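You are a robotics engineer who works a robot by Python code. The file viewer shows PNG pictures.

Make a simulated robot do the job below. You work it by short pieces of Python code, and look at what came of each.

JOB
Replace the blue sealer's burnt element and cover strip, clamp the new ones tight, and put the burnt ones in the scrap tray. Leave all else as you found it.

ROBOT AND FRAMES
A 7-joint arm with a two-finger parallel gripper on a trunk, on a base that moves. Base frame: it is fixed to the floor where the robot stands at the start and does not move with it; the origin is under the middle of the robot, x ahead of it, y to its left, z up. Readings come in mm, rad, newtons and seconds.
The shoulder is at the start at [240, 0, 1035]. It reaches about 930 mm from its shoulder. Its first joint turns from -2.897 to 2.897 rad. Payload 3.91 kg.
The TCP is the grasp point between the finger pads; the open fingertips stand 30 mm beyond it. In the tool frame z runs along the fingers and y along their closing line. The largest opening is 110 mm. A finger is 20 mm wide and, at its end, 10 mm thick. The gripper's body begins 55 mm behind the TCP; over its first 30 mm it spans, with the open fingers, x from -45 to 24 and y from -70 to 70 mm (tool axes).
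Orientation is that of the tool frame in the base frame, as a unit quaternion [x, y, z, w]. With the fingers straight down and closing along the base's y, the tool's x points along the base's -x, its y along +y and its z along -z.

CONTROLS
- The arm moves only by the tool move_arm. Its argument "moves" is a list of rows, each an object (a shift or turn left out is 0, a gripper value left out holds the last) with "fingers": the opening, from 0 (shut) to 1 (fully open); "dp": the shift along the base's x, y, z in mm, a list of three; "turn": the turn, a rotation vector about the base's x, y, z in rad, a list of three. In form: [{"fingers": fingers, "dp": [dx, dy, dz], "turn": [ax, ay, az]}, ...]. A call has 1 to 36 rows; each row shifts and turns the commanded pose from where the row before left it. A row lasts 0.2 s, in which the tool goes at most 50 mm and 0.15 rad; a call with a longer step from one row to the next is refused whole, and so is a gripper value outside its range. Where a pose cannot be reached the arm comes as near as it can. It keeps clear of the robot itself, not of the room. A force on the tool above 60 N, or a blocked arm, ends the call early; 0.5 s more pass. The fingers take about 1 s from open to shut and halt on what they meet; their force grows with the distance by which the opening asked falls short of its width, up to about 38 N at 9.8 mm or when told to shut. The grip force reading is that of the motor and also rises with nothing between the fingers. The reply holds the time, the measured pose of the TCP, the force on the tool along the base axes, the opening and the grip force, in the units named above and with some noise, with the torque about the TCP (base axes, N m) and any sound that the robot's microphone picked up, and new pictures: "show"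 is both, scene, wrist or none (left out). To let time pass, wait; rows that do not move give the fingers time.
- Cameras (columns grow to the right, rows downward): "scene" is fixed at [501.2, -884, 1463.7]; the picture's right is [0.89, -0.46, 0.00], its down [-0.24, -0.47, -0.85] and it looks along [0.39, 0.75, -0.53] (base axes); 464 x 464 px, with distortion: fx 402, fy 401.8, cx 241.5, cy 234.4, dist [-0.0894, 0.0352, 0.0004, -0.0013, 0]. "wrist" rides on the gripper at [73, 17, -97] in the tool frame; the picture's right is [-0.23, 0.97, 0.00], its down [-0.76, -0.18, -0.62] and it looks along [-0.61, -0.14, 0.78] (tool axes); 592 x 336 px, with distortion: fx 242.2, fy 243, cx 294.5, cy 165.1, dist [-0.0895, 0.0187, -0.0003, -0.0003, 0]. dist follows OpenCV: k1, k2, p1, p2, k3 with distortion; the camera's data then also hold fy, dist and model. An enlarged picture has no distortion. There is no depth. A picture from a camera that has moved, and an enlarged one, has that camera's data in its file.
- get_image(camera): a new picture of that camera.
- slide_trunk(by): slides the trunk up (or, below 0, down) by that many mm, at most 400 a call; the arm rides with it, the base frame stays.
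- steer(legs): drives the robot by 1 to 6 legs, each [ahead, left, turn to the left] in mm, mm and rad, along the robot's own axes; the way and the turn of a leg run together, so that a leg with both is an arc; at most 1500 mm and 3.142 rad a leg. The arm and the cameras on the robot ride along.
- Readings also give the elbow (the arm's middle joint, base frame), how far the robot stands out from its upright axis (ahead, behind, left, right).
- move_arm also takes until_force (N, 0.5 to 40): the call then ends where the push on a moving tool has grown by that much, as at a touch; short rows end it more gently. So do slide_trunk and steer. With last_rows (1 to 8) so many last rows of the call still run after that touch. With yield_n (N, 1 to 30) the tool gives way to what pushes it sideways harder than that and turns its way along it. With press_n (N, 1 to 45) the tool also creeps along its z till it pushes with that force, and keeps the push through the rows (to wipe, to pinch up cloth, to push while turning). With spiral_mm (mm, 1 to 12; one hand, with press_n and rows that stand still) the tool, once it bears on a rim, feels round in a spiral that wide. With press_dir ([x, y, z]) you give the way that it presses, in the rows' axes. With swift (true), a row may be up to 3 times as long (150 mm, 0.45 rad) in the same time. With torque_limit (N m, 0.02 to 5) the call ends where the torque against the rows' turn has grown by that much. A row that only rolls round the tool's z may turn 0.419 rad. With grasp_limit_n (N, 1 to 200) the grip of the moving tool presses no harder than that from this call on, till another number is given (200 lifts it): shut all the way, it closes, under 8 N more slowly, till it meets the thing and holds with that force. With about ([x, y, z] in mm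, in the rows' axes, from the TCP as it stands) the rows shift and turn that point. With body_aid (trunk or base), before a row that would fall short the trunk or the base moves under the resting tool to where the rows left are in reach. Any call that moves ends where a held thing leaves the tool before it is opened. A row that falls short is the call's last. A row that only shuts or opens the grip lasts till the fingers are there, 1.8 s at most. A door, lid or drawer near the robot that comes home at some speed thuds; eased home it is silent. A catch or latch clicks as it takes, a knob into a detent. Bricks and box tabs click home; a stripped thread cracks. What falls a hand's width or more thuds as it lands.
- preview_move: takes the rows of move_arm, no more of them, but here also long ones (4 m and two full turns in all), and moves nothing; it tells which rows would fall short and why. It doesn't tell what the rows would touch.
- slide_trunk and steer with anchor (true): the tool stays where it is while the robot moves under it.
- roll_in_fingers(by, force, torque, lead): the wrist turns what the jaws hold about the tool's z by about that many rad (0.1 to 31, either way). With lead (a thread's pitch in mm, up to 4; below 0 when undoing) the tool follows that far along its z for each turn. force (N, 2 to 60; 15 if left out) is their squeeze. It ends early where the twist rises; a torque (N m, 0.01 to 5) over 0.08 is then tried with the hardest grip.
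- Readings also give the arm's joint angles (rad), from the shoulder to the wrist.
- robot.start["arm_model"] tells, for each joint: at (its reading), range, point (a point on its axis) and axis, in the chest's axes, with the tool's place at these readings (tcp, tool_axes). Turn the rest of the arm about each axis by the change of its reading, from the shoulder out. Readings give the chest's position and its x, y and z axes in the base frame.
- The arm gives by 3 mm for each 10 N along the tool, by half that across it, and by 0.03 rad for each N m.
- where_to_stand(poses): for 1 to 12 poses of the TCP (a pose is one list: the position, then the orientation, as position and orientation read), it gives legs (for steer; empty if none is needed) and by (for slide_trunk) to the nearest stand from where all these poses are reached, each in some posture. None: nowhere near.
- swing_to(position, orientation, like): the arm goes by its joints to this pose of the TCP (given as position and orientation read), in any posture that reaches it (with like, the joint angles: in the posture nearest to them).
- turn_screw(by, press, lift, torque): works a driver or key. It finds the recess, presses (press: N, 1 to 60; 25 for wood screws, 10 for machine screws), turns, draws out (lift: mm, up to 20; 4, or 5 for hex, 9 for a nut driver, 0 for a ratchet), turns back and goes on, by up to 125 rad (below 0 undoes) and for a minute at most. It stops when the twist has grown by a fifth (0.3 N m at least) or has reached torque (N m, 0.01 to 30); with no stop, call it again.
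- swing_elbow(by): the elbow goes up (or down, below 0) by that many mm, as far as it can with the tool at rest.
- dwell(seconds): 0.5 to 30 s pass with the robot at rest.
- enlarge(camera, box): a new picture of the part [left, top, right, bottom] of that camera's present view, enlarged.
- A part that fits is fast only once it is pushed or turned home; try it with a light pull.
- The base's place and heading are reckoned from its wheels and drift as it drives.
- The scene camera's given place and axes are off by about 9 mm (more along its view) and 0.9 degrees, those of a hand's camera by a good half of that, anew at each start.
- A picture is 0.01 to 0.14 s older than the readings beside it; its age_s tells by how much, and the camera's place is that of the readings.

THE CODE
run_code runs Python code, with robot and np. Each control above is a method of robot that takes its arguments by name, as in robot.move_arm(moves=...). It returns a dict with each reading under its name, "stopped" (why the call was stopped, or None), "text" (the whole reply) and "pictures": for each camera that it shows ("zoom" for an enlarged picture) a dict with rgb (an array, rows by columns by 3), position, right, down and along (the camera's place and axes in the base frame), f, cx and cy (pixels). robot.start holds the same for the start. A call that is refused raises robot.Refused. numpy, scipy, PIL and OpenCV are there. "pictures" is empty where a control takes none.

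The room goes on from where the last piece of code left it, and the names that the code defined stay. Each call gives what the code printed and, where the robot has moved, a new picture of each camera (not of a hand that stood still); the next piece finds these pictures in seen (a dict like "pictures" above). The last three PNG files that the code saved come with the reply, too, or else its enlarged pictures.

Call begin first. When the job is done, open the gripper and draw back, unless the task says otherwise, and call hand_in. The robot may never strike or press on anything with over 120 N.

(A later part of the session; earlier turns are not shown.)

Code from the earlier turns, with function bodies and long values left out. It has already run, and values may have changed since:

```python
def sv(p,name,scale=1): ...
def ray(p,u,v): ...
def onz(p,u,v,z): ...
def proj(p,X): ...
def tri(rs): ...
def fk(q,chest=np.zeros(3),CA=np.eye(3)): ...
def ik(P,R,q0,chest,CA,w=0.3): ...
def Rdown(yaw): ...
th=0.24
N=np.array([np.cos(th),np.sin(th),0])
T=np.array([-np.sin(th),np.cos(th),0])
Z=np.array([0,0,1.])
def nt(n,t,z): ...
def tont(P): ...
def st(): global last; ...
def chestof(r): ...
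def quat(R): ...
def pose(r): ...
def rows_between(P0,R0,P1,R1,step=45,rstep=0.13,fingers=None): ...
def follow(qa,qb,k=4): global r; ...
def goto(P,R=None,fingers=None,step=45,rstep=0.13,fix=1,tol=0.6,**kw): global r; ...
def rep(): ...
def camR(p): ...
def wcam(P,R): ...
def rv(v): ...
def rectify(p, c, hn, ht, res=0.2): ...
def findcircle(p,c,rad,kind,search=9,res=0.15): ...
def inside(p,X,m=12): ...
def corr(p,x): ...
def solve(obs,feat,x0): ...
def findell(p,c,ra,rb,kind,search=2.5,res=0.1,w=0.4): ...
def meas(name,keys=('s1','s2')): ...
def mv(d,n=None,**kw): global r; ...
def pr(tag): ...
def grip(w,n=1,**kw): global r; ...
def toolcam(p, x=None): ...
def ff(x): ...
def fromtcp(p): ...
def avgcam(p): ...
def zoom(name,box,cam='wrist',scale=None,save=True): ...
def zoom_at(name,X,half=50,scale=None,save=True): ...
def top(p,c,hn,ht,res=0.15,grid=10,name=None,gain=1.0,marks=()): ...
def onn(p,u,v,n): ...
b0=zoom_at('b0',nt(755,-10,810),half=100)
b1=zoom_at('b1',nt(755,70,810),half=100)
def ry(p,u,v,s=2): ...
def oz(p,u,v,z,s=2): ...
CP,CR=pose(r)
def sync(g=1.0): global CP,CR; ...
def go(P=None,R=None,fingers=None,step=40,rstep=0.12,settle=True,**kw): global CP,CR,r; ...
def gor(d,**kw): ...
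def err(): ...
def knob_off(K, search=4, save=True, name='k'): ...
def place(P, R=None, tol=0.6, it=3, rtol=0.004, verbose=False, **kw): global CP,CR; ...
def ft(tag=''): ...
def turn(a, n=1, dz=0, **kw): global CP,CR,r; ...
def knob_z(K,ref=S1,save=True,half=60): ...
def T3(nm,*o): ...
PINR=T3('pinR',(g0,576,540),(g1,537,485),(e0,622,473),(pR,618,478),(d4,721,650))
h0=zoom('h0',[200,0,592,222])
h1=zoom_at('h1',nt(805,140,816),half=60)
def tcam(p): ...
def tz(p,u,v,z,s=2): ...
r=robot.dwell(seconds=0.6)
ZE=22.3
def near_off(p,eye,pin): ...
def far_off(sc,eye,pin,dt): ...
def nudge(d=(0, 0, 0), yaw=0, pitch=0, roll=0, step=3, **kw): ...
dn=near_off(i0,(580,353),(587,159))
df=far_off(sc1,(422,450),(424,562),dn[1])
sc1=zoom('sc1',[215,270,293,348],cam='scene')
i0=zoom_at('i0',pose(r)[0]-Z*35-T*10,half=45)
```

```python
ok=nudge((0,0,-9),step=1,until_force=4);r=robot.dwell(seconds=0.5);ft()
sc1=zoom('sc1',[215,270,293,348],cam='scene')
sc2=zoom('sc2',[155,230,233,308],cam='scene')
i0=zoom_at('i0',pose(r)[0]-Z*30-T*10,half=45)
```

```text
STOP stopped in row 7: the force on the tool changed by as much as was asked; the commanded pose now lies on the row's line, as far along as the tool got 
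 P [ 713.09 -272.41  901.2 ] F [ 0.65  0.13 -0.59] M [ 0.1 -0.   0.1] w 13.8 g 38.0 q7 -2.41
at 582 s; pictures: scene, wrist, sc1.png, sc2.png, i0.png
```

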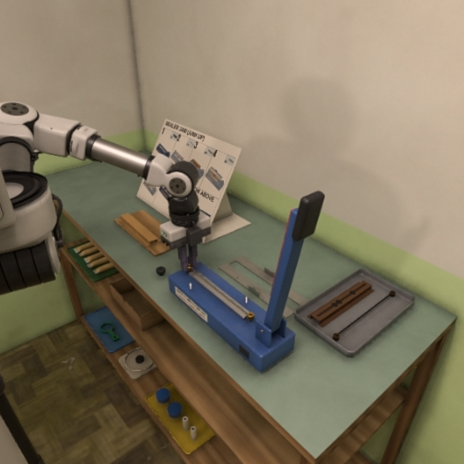

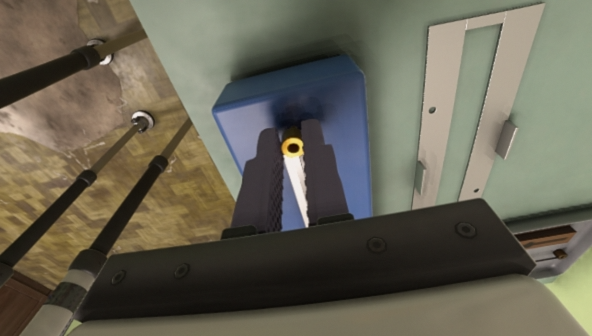

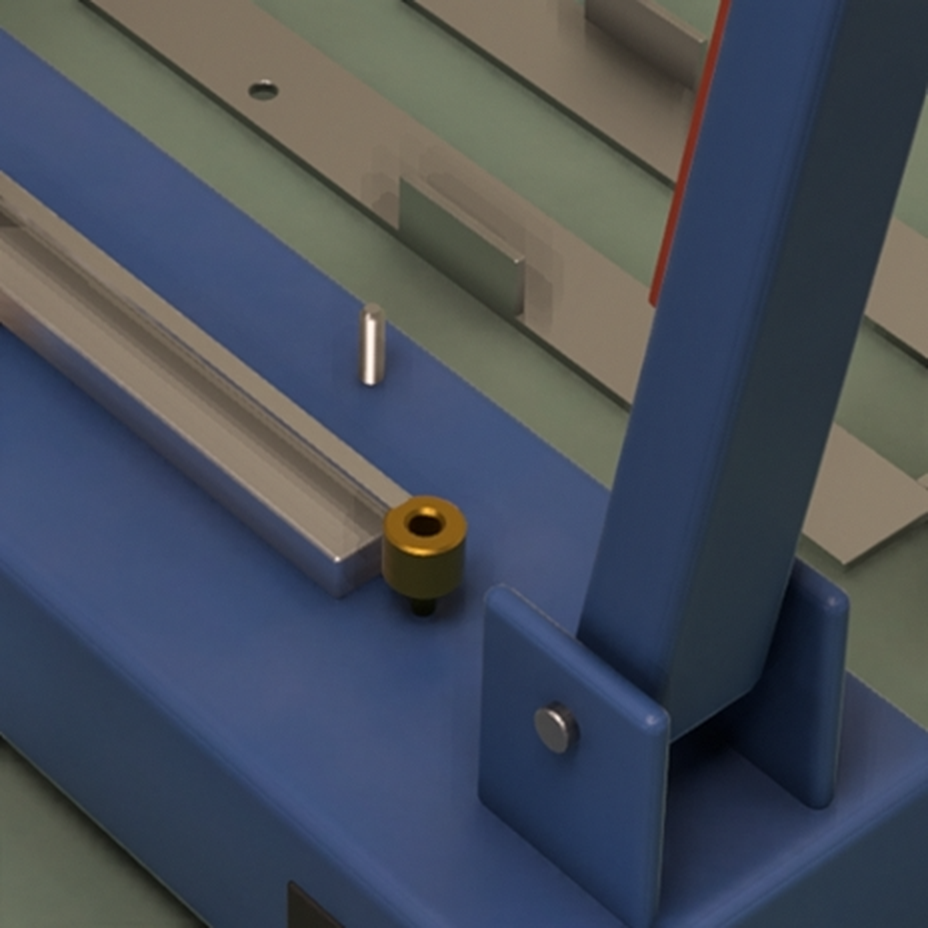

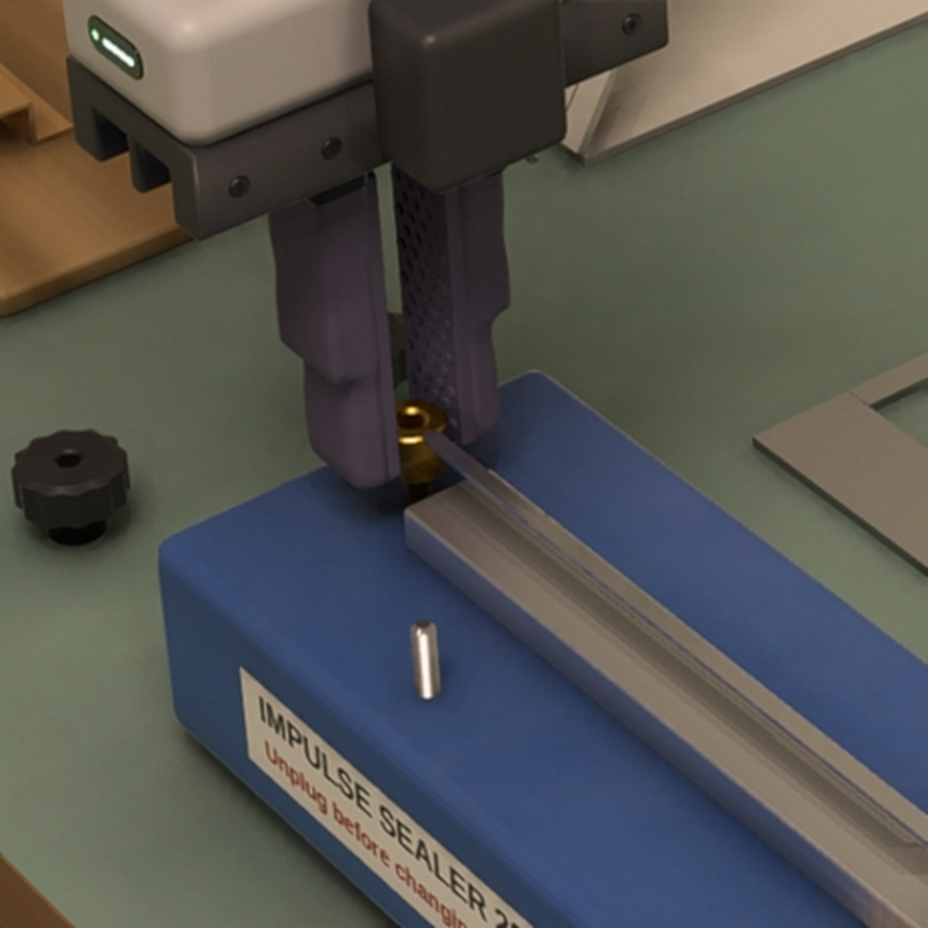

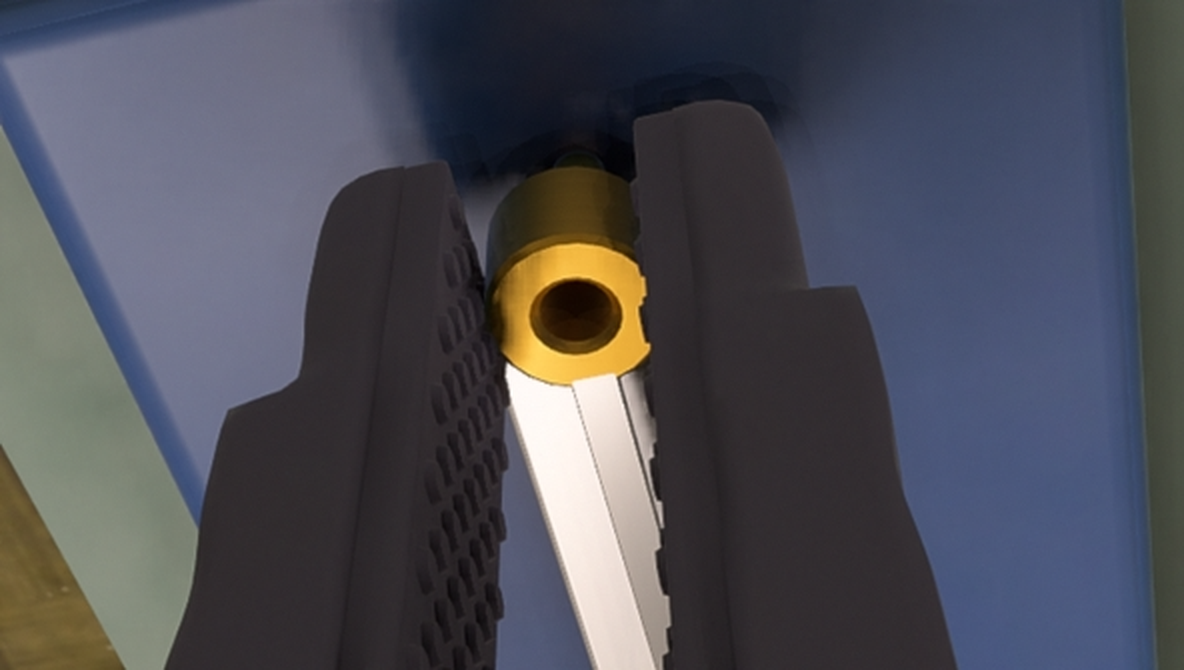

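```python
for i in range(5):
    r=robot.move_arm(moves=[{'dp':[0,0,-0.6]}]*2+[{}]*3);CP=CP-Z*1.2;ft(i)
    Fm=np.array(r.get('mean force',r['contact_force']))
    if Fm[2]>4 or np.linalg.norm(Fm[:2])>6:break
sc1=zoom('sc1',[215,270,293,348],cam='scene')
sc2=zoom('sc2',[155,230,233,308],cam='scene')
i0=zoom_at('i0',pose(r)[0]-Z*30-T*10,half=45)
```

```text
0 P [ 711.43 -271.59  898.3 ] F [ 0.62  0.13 -0.05] M [ 0.03 -0.04  0.03] w 13.8 g 37.4 q7 -2.409 
1 P [ 712.96 -271.66  899.  ] F [ 1.87 -0.53  0.5 ] M [-0.04 -0.07  0.06] w 13.8 g 38.1 q7 -2.409 
2 P [ 712.21 -271.37  897.1 ] F [2.57 1.16 0.63] M [ 0.05 -0.08  0.04] w 13.8 g 37.6 q7 -2.412 
3 P [ 711.26 -271.86  896.1 ] F [ 3.97 -0.09  0.99] M [ 0.02 -0.14  0.04] w 13.8 g 37.5 q7 -2.412 
4 P [ 711.82 -271.69  896.7 ] F [4.54 0.14 0.9 ] M [-0.02 -0.12  0.  ] w 13.8 g 38.4 q7 -2.412
at 587 s; pictures: scene, wrist, sc1.png, sc2.png, i0.png
```

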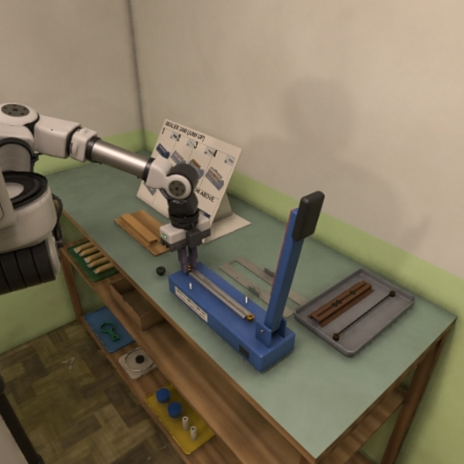

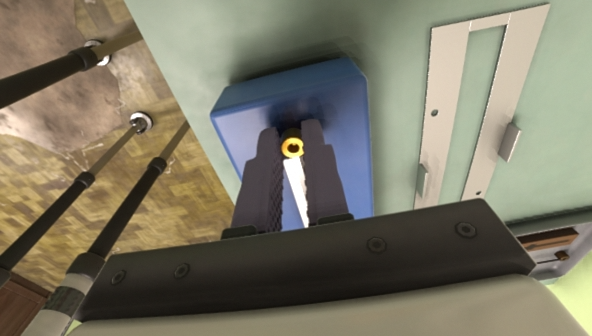

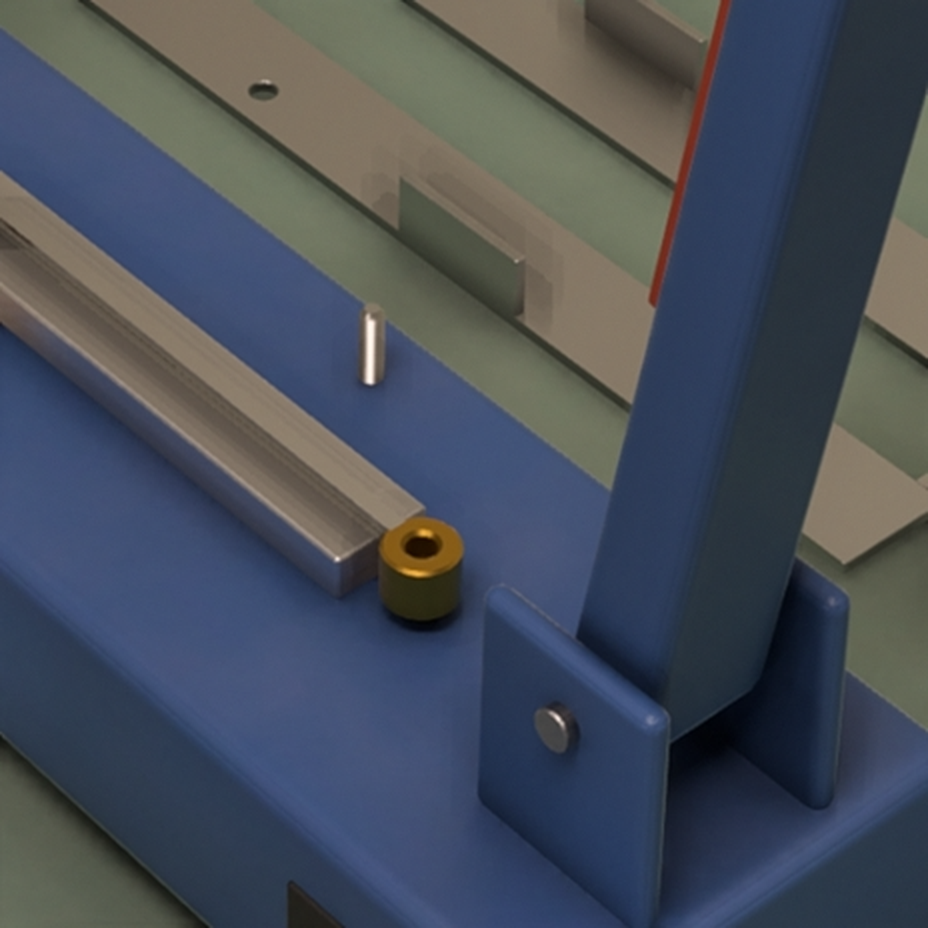

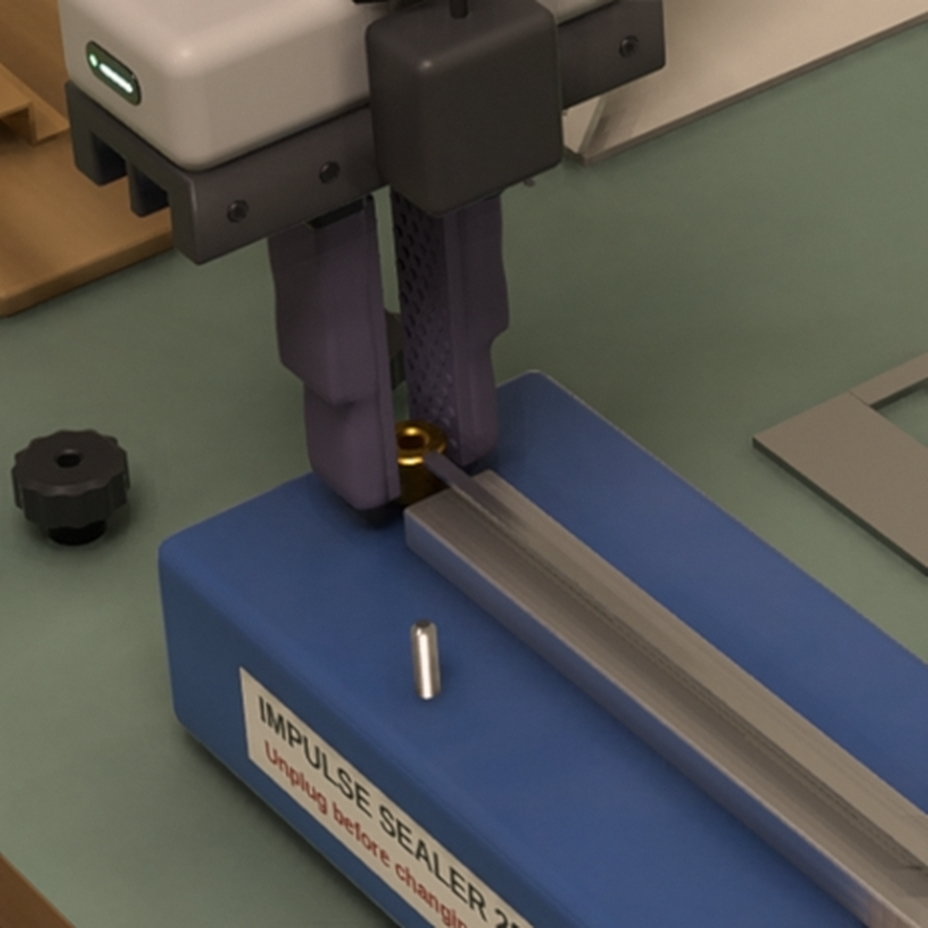

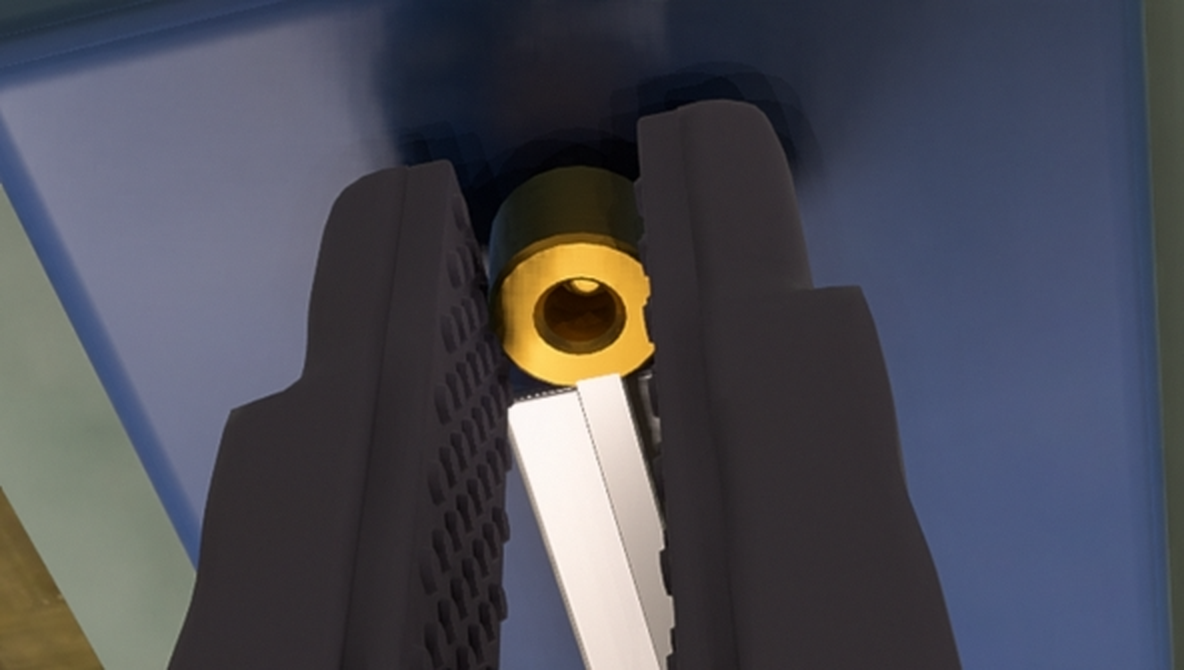

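```python
def creep(maxd,step=1.0,fz=4,side=7,gain=0.12,base=0):
    global r,CP
    for i in range(int(maxd/step)):
        Fm=np.array(r.get('mean force',r['contact_force']));d=np.r_[np.clip(gain*Fm[:2]*(np.abs(Fm[:2])>0.8),-0.7,0.7),-step]
        r=robot.move_arm(moves=[{'dp':(d/2).tolist()}]*2+[{}]*3);CP=CP+d;ft(i)
        Fm=np.array(r.get('mean force',r['contact_force']))
        if Fm[2]-base>fz or np.linalg.norm(Fm[:2])>side or r['stopped']:return True
    return False
creep(9)
sc1=zoom('sc1',[215,270,293,348],cam='scene')
i0=zoom_at('i0',pose(r)[0]-Z*30-T*10,half=45)
```

```text
0 P [ 711.56 -271.93  893.9 ] F [2.87 1.4  0.81] M [ 0.05 -0.08  0.03] w 13.8 g 37.8 q7 -2.416 
1 P [ 711.75 -272.39  891.9 ] F [ 0.89  0.11 -0.28] M [0.   0.02 0.04] w 13.8 g 38.2 q7 -2.412 
2 P [ 713.91 -271.58  892.7 ] F [0.15 0.3  0.01] M [ 0.04  0.01 -0.01] w 13.8 g 37.7 q7 -2.412 
3 P [ 713.42 -271.87  891.2 ] F [-0.24  0.15  0.24] M [ 0.02 -0.03  0.01] w 13.8 g 37.6 q7 -2.414 
4 P [ 713.32 -271.03  890.8 ] F [-0.6  -0.11  0.49] M [-0.07  0.04 -0.01] w 13.8 g 37.8 q7 -2.409 
5 P [ 713.4  -271.97  890.5 ] F [0.59 1.35 5.18] M [-0.04 -0.    0.04] w 13.8 g 38.0 q7 -2.414
at 594 s; pictures: scene, wrist, sc1.png, i0.png
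```

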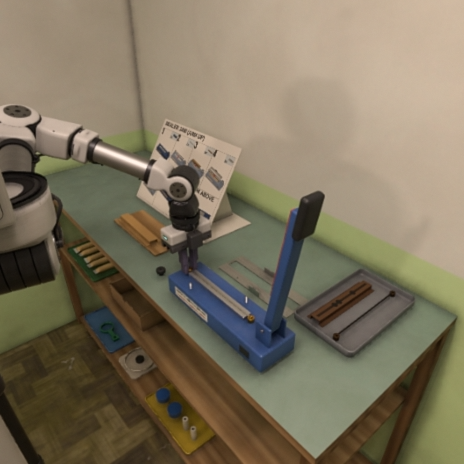

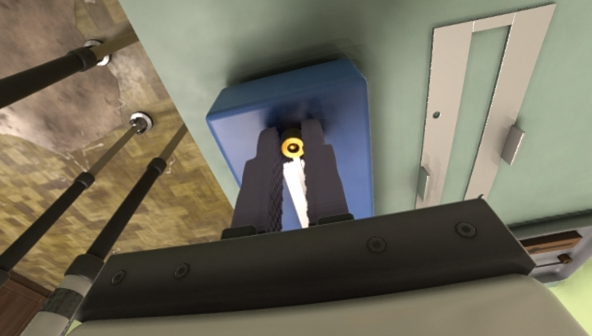

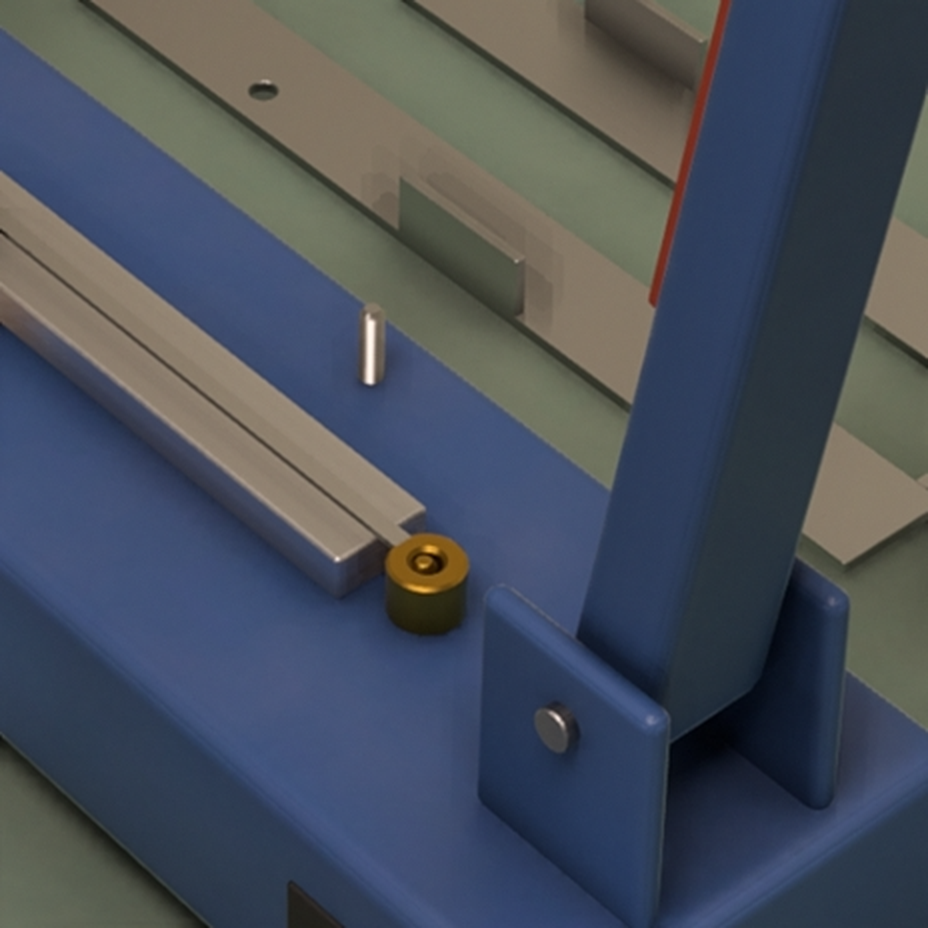

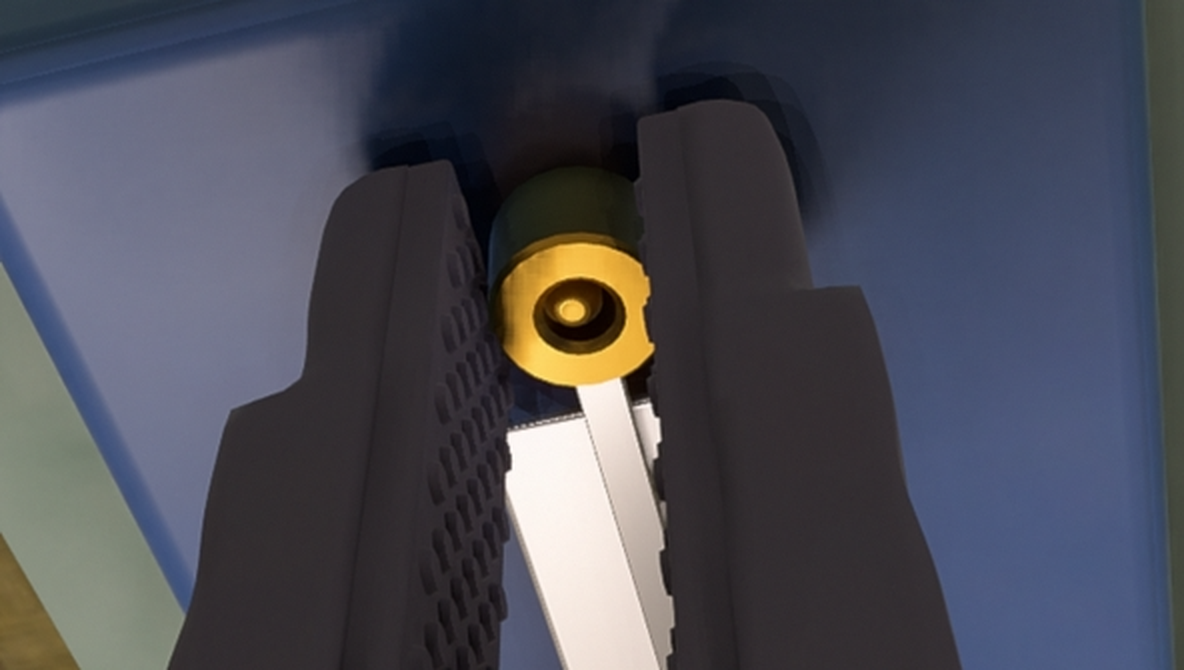

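```python
gor((0,0,0.8));ft()
grip(28,3);r=robot.dwell(seconds=0.5);ft()
gor((0,0,20),step=5);gor((0,0,25))
j0=zoom_at('j0',nt(713,-300,866),half=55)
zoom('sc',[170,240,280,350],cam='scene')
go(nt(747,65,915),Rdown(th+np.pi/2),fingers=48/110,step=30);rep()
j1=zoom('j1',[110,0,480,210])
```

```text
P [ 713.5 -272.   890.5] F [-0.16  0.6   2.58] M [-0.04 -0.01  0.03] w 13.8 g 37.8 q7 -2.412 
 P [ 713.13 -271.39  889.3 ] F [-0.13  0.21 -0.37] M [0.   0.01 0.  ] w 28.2 g 0.0 q7 -2.414 
ntz [748.11  62.98 915.9 ] yaw-th 1.569 zaxis [    0.     0. -1000.] F [ 0.22  0.05 -1.  ] w 47.6 g 0.0 q [-1.543, 1.759, 1.787, 1.445, 1.354, 1.384, -1.443] elb [ 401.57  -13.64 1179.8 ] None
at 602 s; pictures: scene, wrist, j0.png, sc.png, j1.png
```

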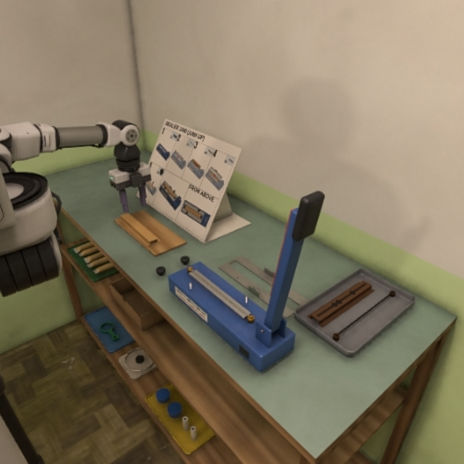

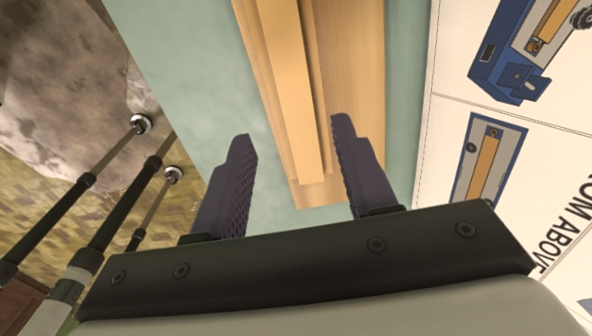

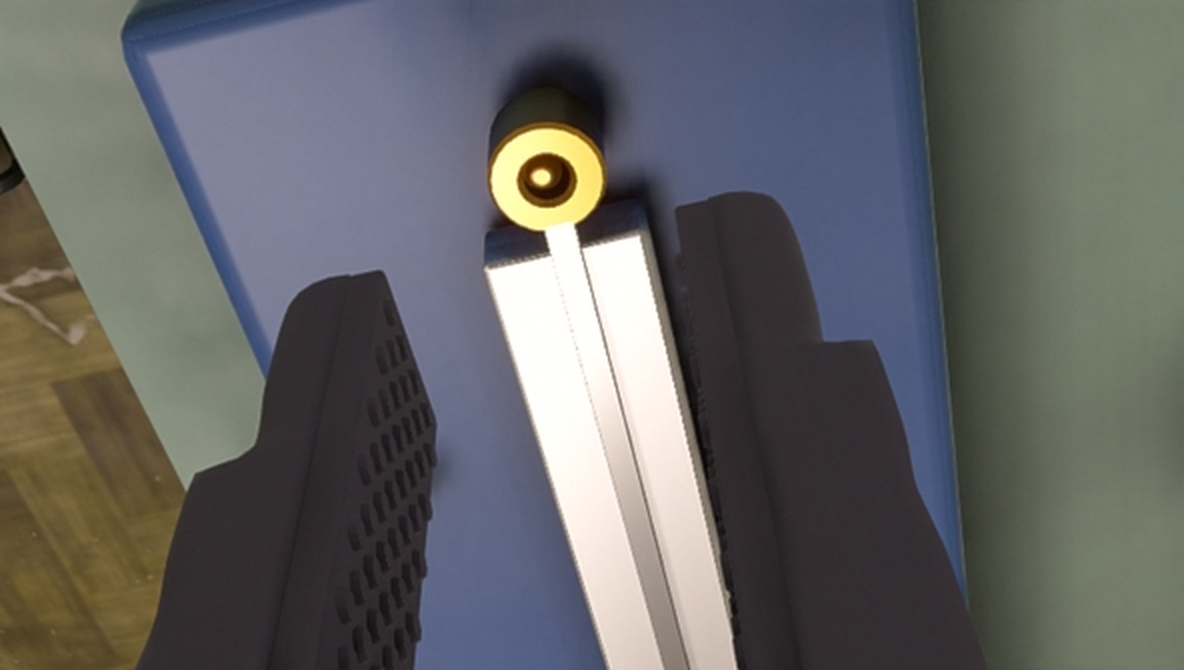

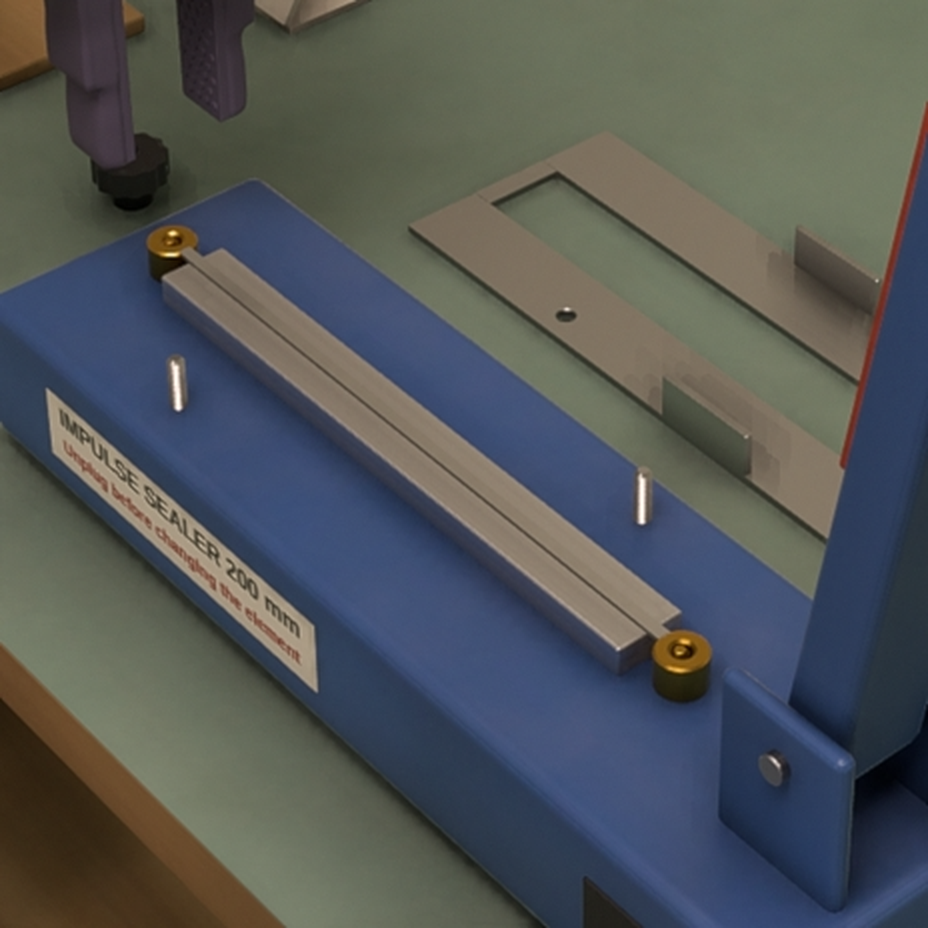

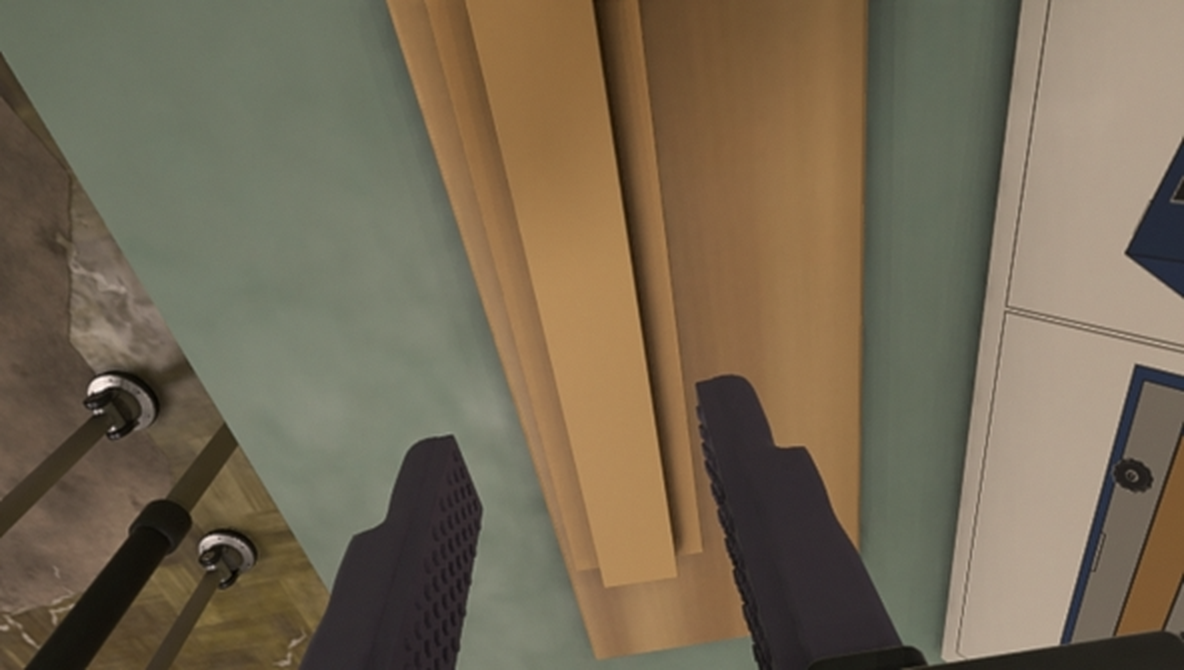

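```python
cs=[T3('R1',(b0,545,434),(b1,584,571),(j1,605,586),(h0,192,543)),T3('R2',(b0,619,421),(b1,644,564),(j1,676,576),(h0,254,535)),
    T3('L1',(b1,475,61),(h1,116,267)),T3('L2',(b1,569,40),(h1,292,233))]
zs=819.6
cs=np.array([oz(j1,605,586,zs),oz(j1,676,576,zs),oz(b1,475,61,zs),oz(b1,569,40,zs)]);print(cs)
ed=np.array([oz(j1,466,0,zs),oz(j1,594,0,zs)]);print(ed)
mid=cs.mean(0);dv=ed.mean(0)-cs[:2].mean(0);ang=np.arctan2(dv[0],dv[1]);print(mid,ang)
YN=th+np.pi/2-ang
place(nt(mid[0],mid[1],866),Rdown(YN),step=20,it=2);rep()
j2=zoom('j2',[110,0,480,210])
```

```text
R1 [733.21 -33.57 820.2 ] [0.21 0.19 0.17 0.28]
R2 [759.59 -34.56 820.91] [0.65 0.13 0.43 0.23]
L1 [742.12 170.13 819.8 ] [0.1 0.1]
L2 [768.46 169.58 821.04] [0.06 0.06]
[[733.17 -34.3  819.6 ]
 [759.12 -35.69 819.6 ]
 [742.04 170.19 819.6 ]
 [768.51 169.32 819.6 ]]
[[740.55 140.12 819.6 ]
 [767.55 133.83 819.6 ]]
[750.71  67.38 819.6 ] 0.045908997080221975
ntz [752.52  68.8  864.8 ] yaw-th 1.5234 zaxis [    0.     0. -1000.] F [-0.14 -0.58  0.  ] w 47.6 g 0.0 q [-1.517, 1.686, 1.843, 1.408, 1.408, 1.325, -1.393] elb [ 406.67  -20.56 1153.1 ] None
at 606 s; pictures: scene, wrist, j2.png
```

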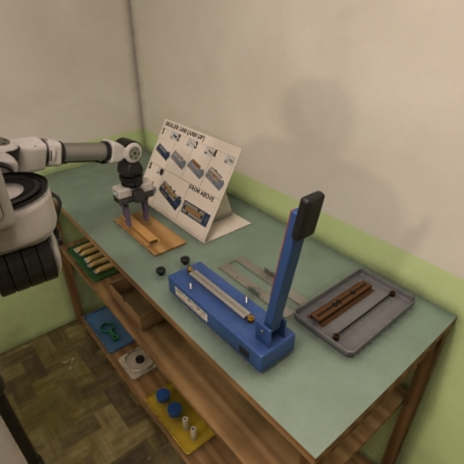

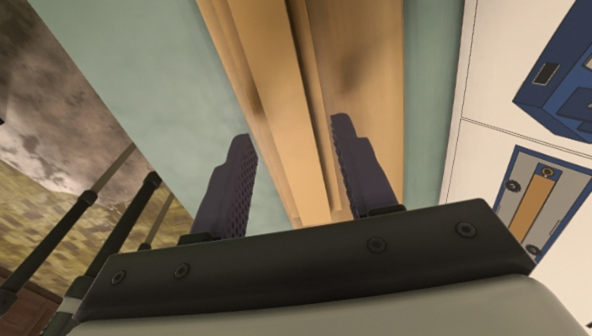

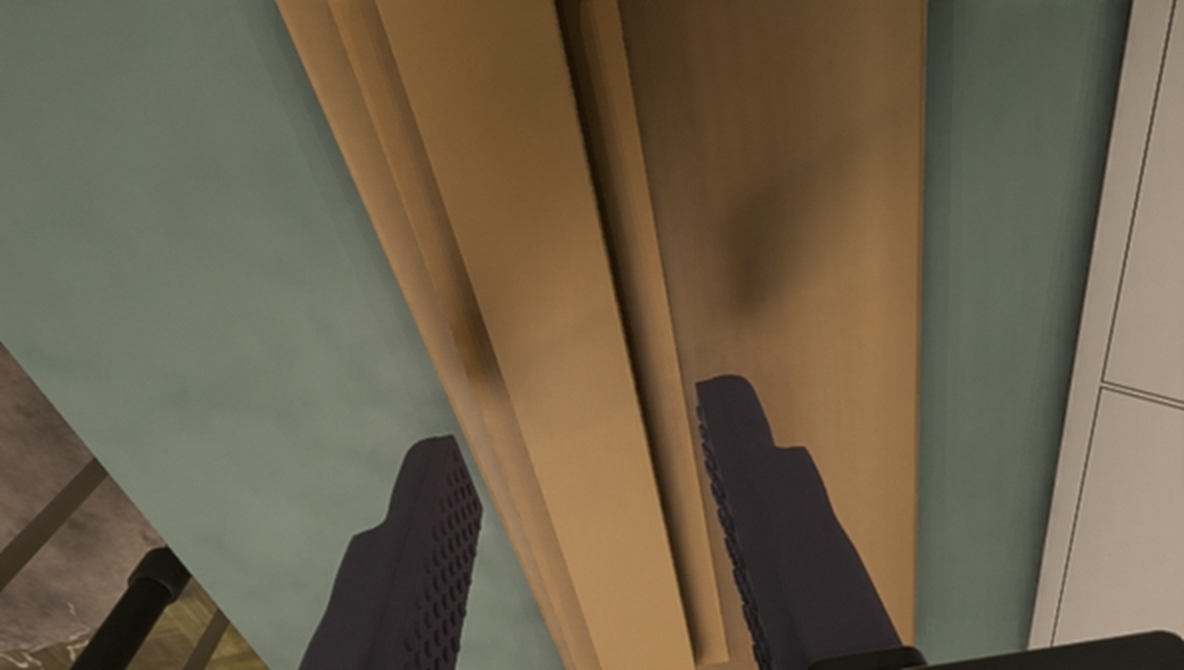

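```python
place(nt(mid[0],mid[1],842.5),Rdown(YN),step=3,it=2,until_force=4);rep()
grip(0,3,grasp_limit_n=18);r=robot.dwell(seconds=0.6);ft('grip')
GS=pose(r)
j3=zoom('j3',[110,0,480,210])
zoom('sc',[100,180,190,270],cam='scene')
```

```text
ntz [749.66  68.47 842.2 ] yaw-th 1.5234 zaxis [    0.     0. -1000.] F [0.46 0.61 0.2 ] w 47.6 g 0.0 q [-1.511, 1.658, 1.868, 1.398, 1.429, 1.297, -1.391] elb [ 408.8   -10.58 1143.2 ] None
grip P [749.66  68.47 842.2 ] F [-0.18 -0.13  0.17] M [0.02 0.01 0.02] w 26.4 g 18.6 q7 -1.391
at 614 s; pictures: scene, wrist, j3.png, sc.png
```

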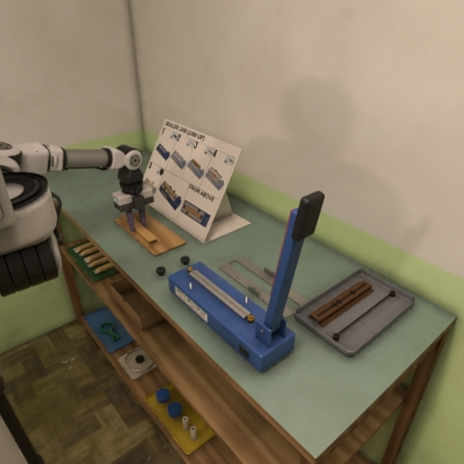

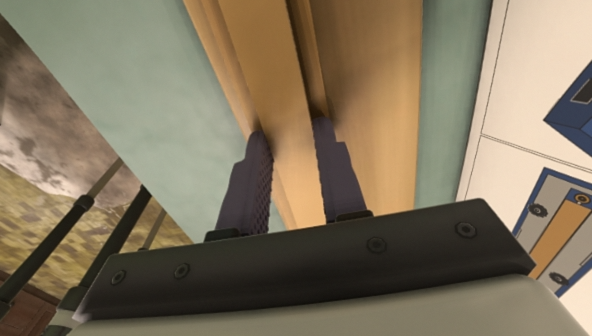

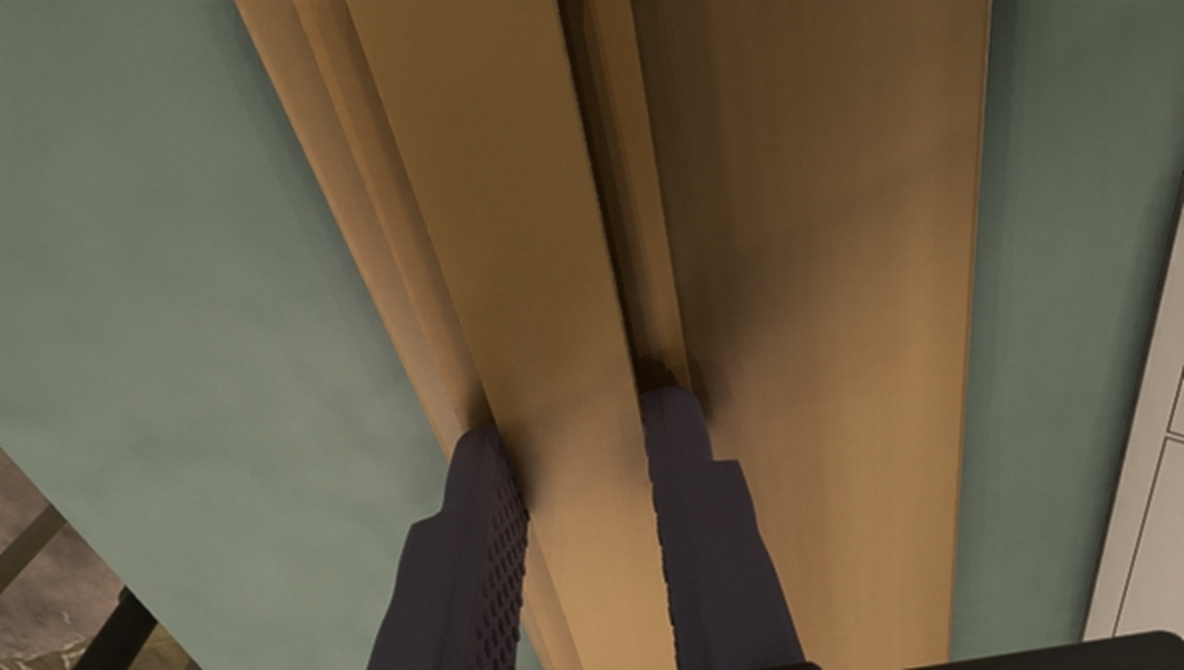

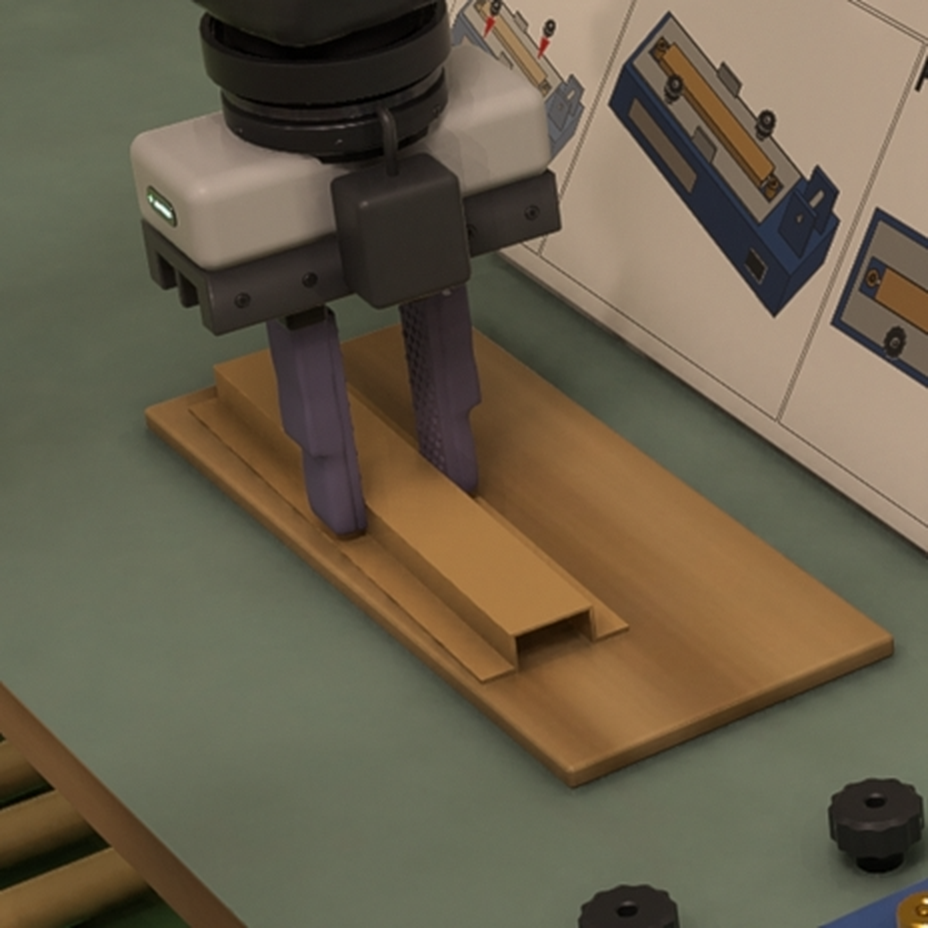

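```python
print([tz(j3,*a,22.5) for a in [(347,0),(496,424),(582,668),(557,0),(640,400)]])
gor((0,0,12),step=3);gor((0,0,85),step=20,settle=False)
YB=th+np.pi/2-0.0100
go(nt(712,-300,940),Rdown(YB),step=30,settle=False)
go(nt(711.9,-386.5,935),step=25);place(nt(711.9,-386.5,911),Rdown(YB),step=6,it=2);rep()
k0=zoom('k0',[110,0,480,210])
sc1=zoom('sc1',[215,270,293,348],cam='scene')
sc2=zoom('sc2',[155,230,233,308],cam='scene')
```

```text
[array([ 79.5 , -13.35,  22.5 ]), array([ 13.72, -13.59,  22.5 ]), array([-56.83, -13.78,  22.5 ]), array([73.19, 13.85, 22.5 ]), array([12.33, 13.75, 22.5 ])]
ntz [ 712.   -386.21  911.9 ] yaw-th 1.5618 zaxis [    4.     1. -1000.] F [-0.75 -0.95 -0.5 ] w 26.4 g 18.3 q [-1.087, 1.855, 1.716, 2.295, 1.45, 1.276, -2.742] elb [ 545.46  -80.26 1216.9 ] None
at 625 s; pictures: scene, wrist, k0.png, sc1.png, sc2.png
```

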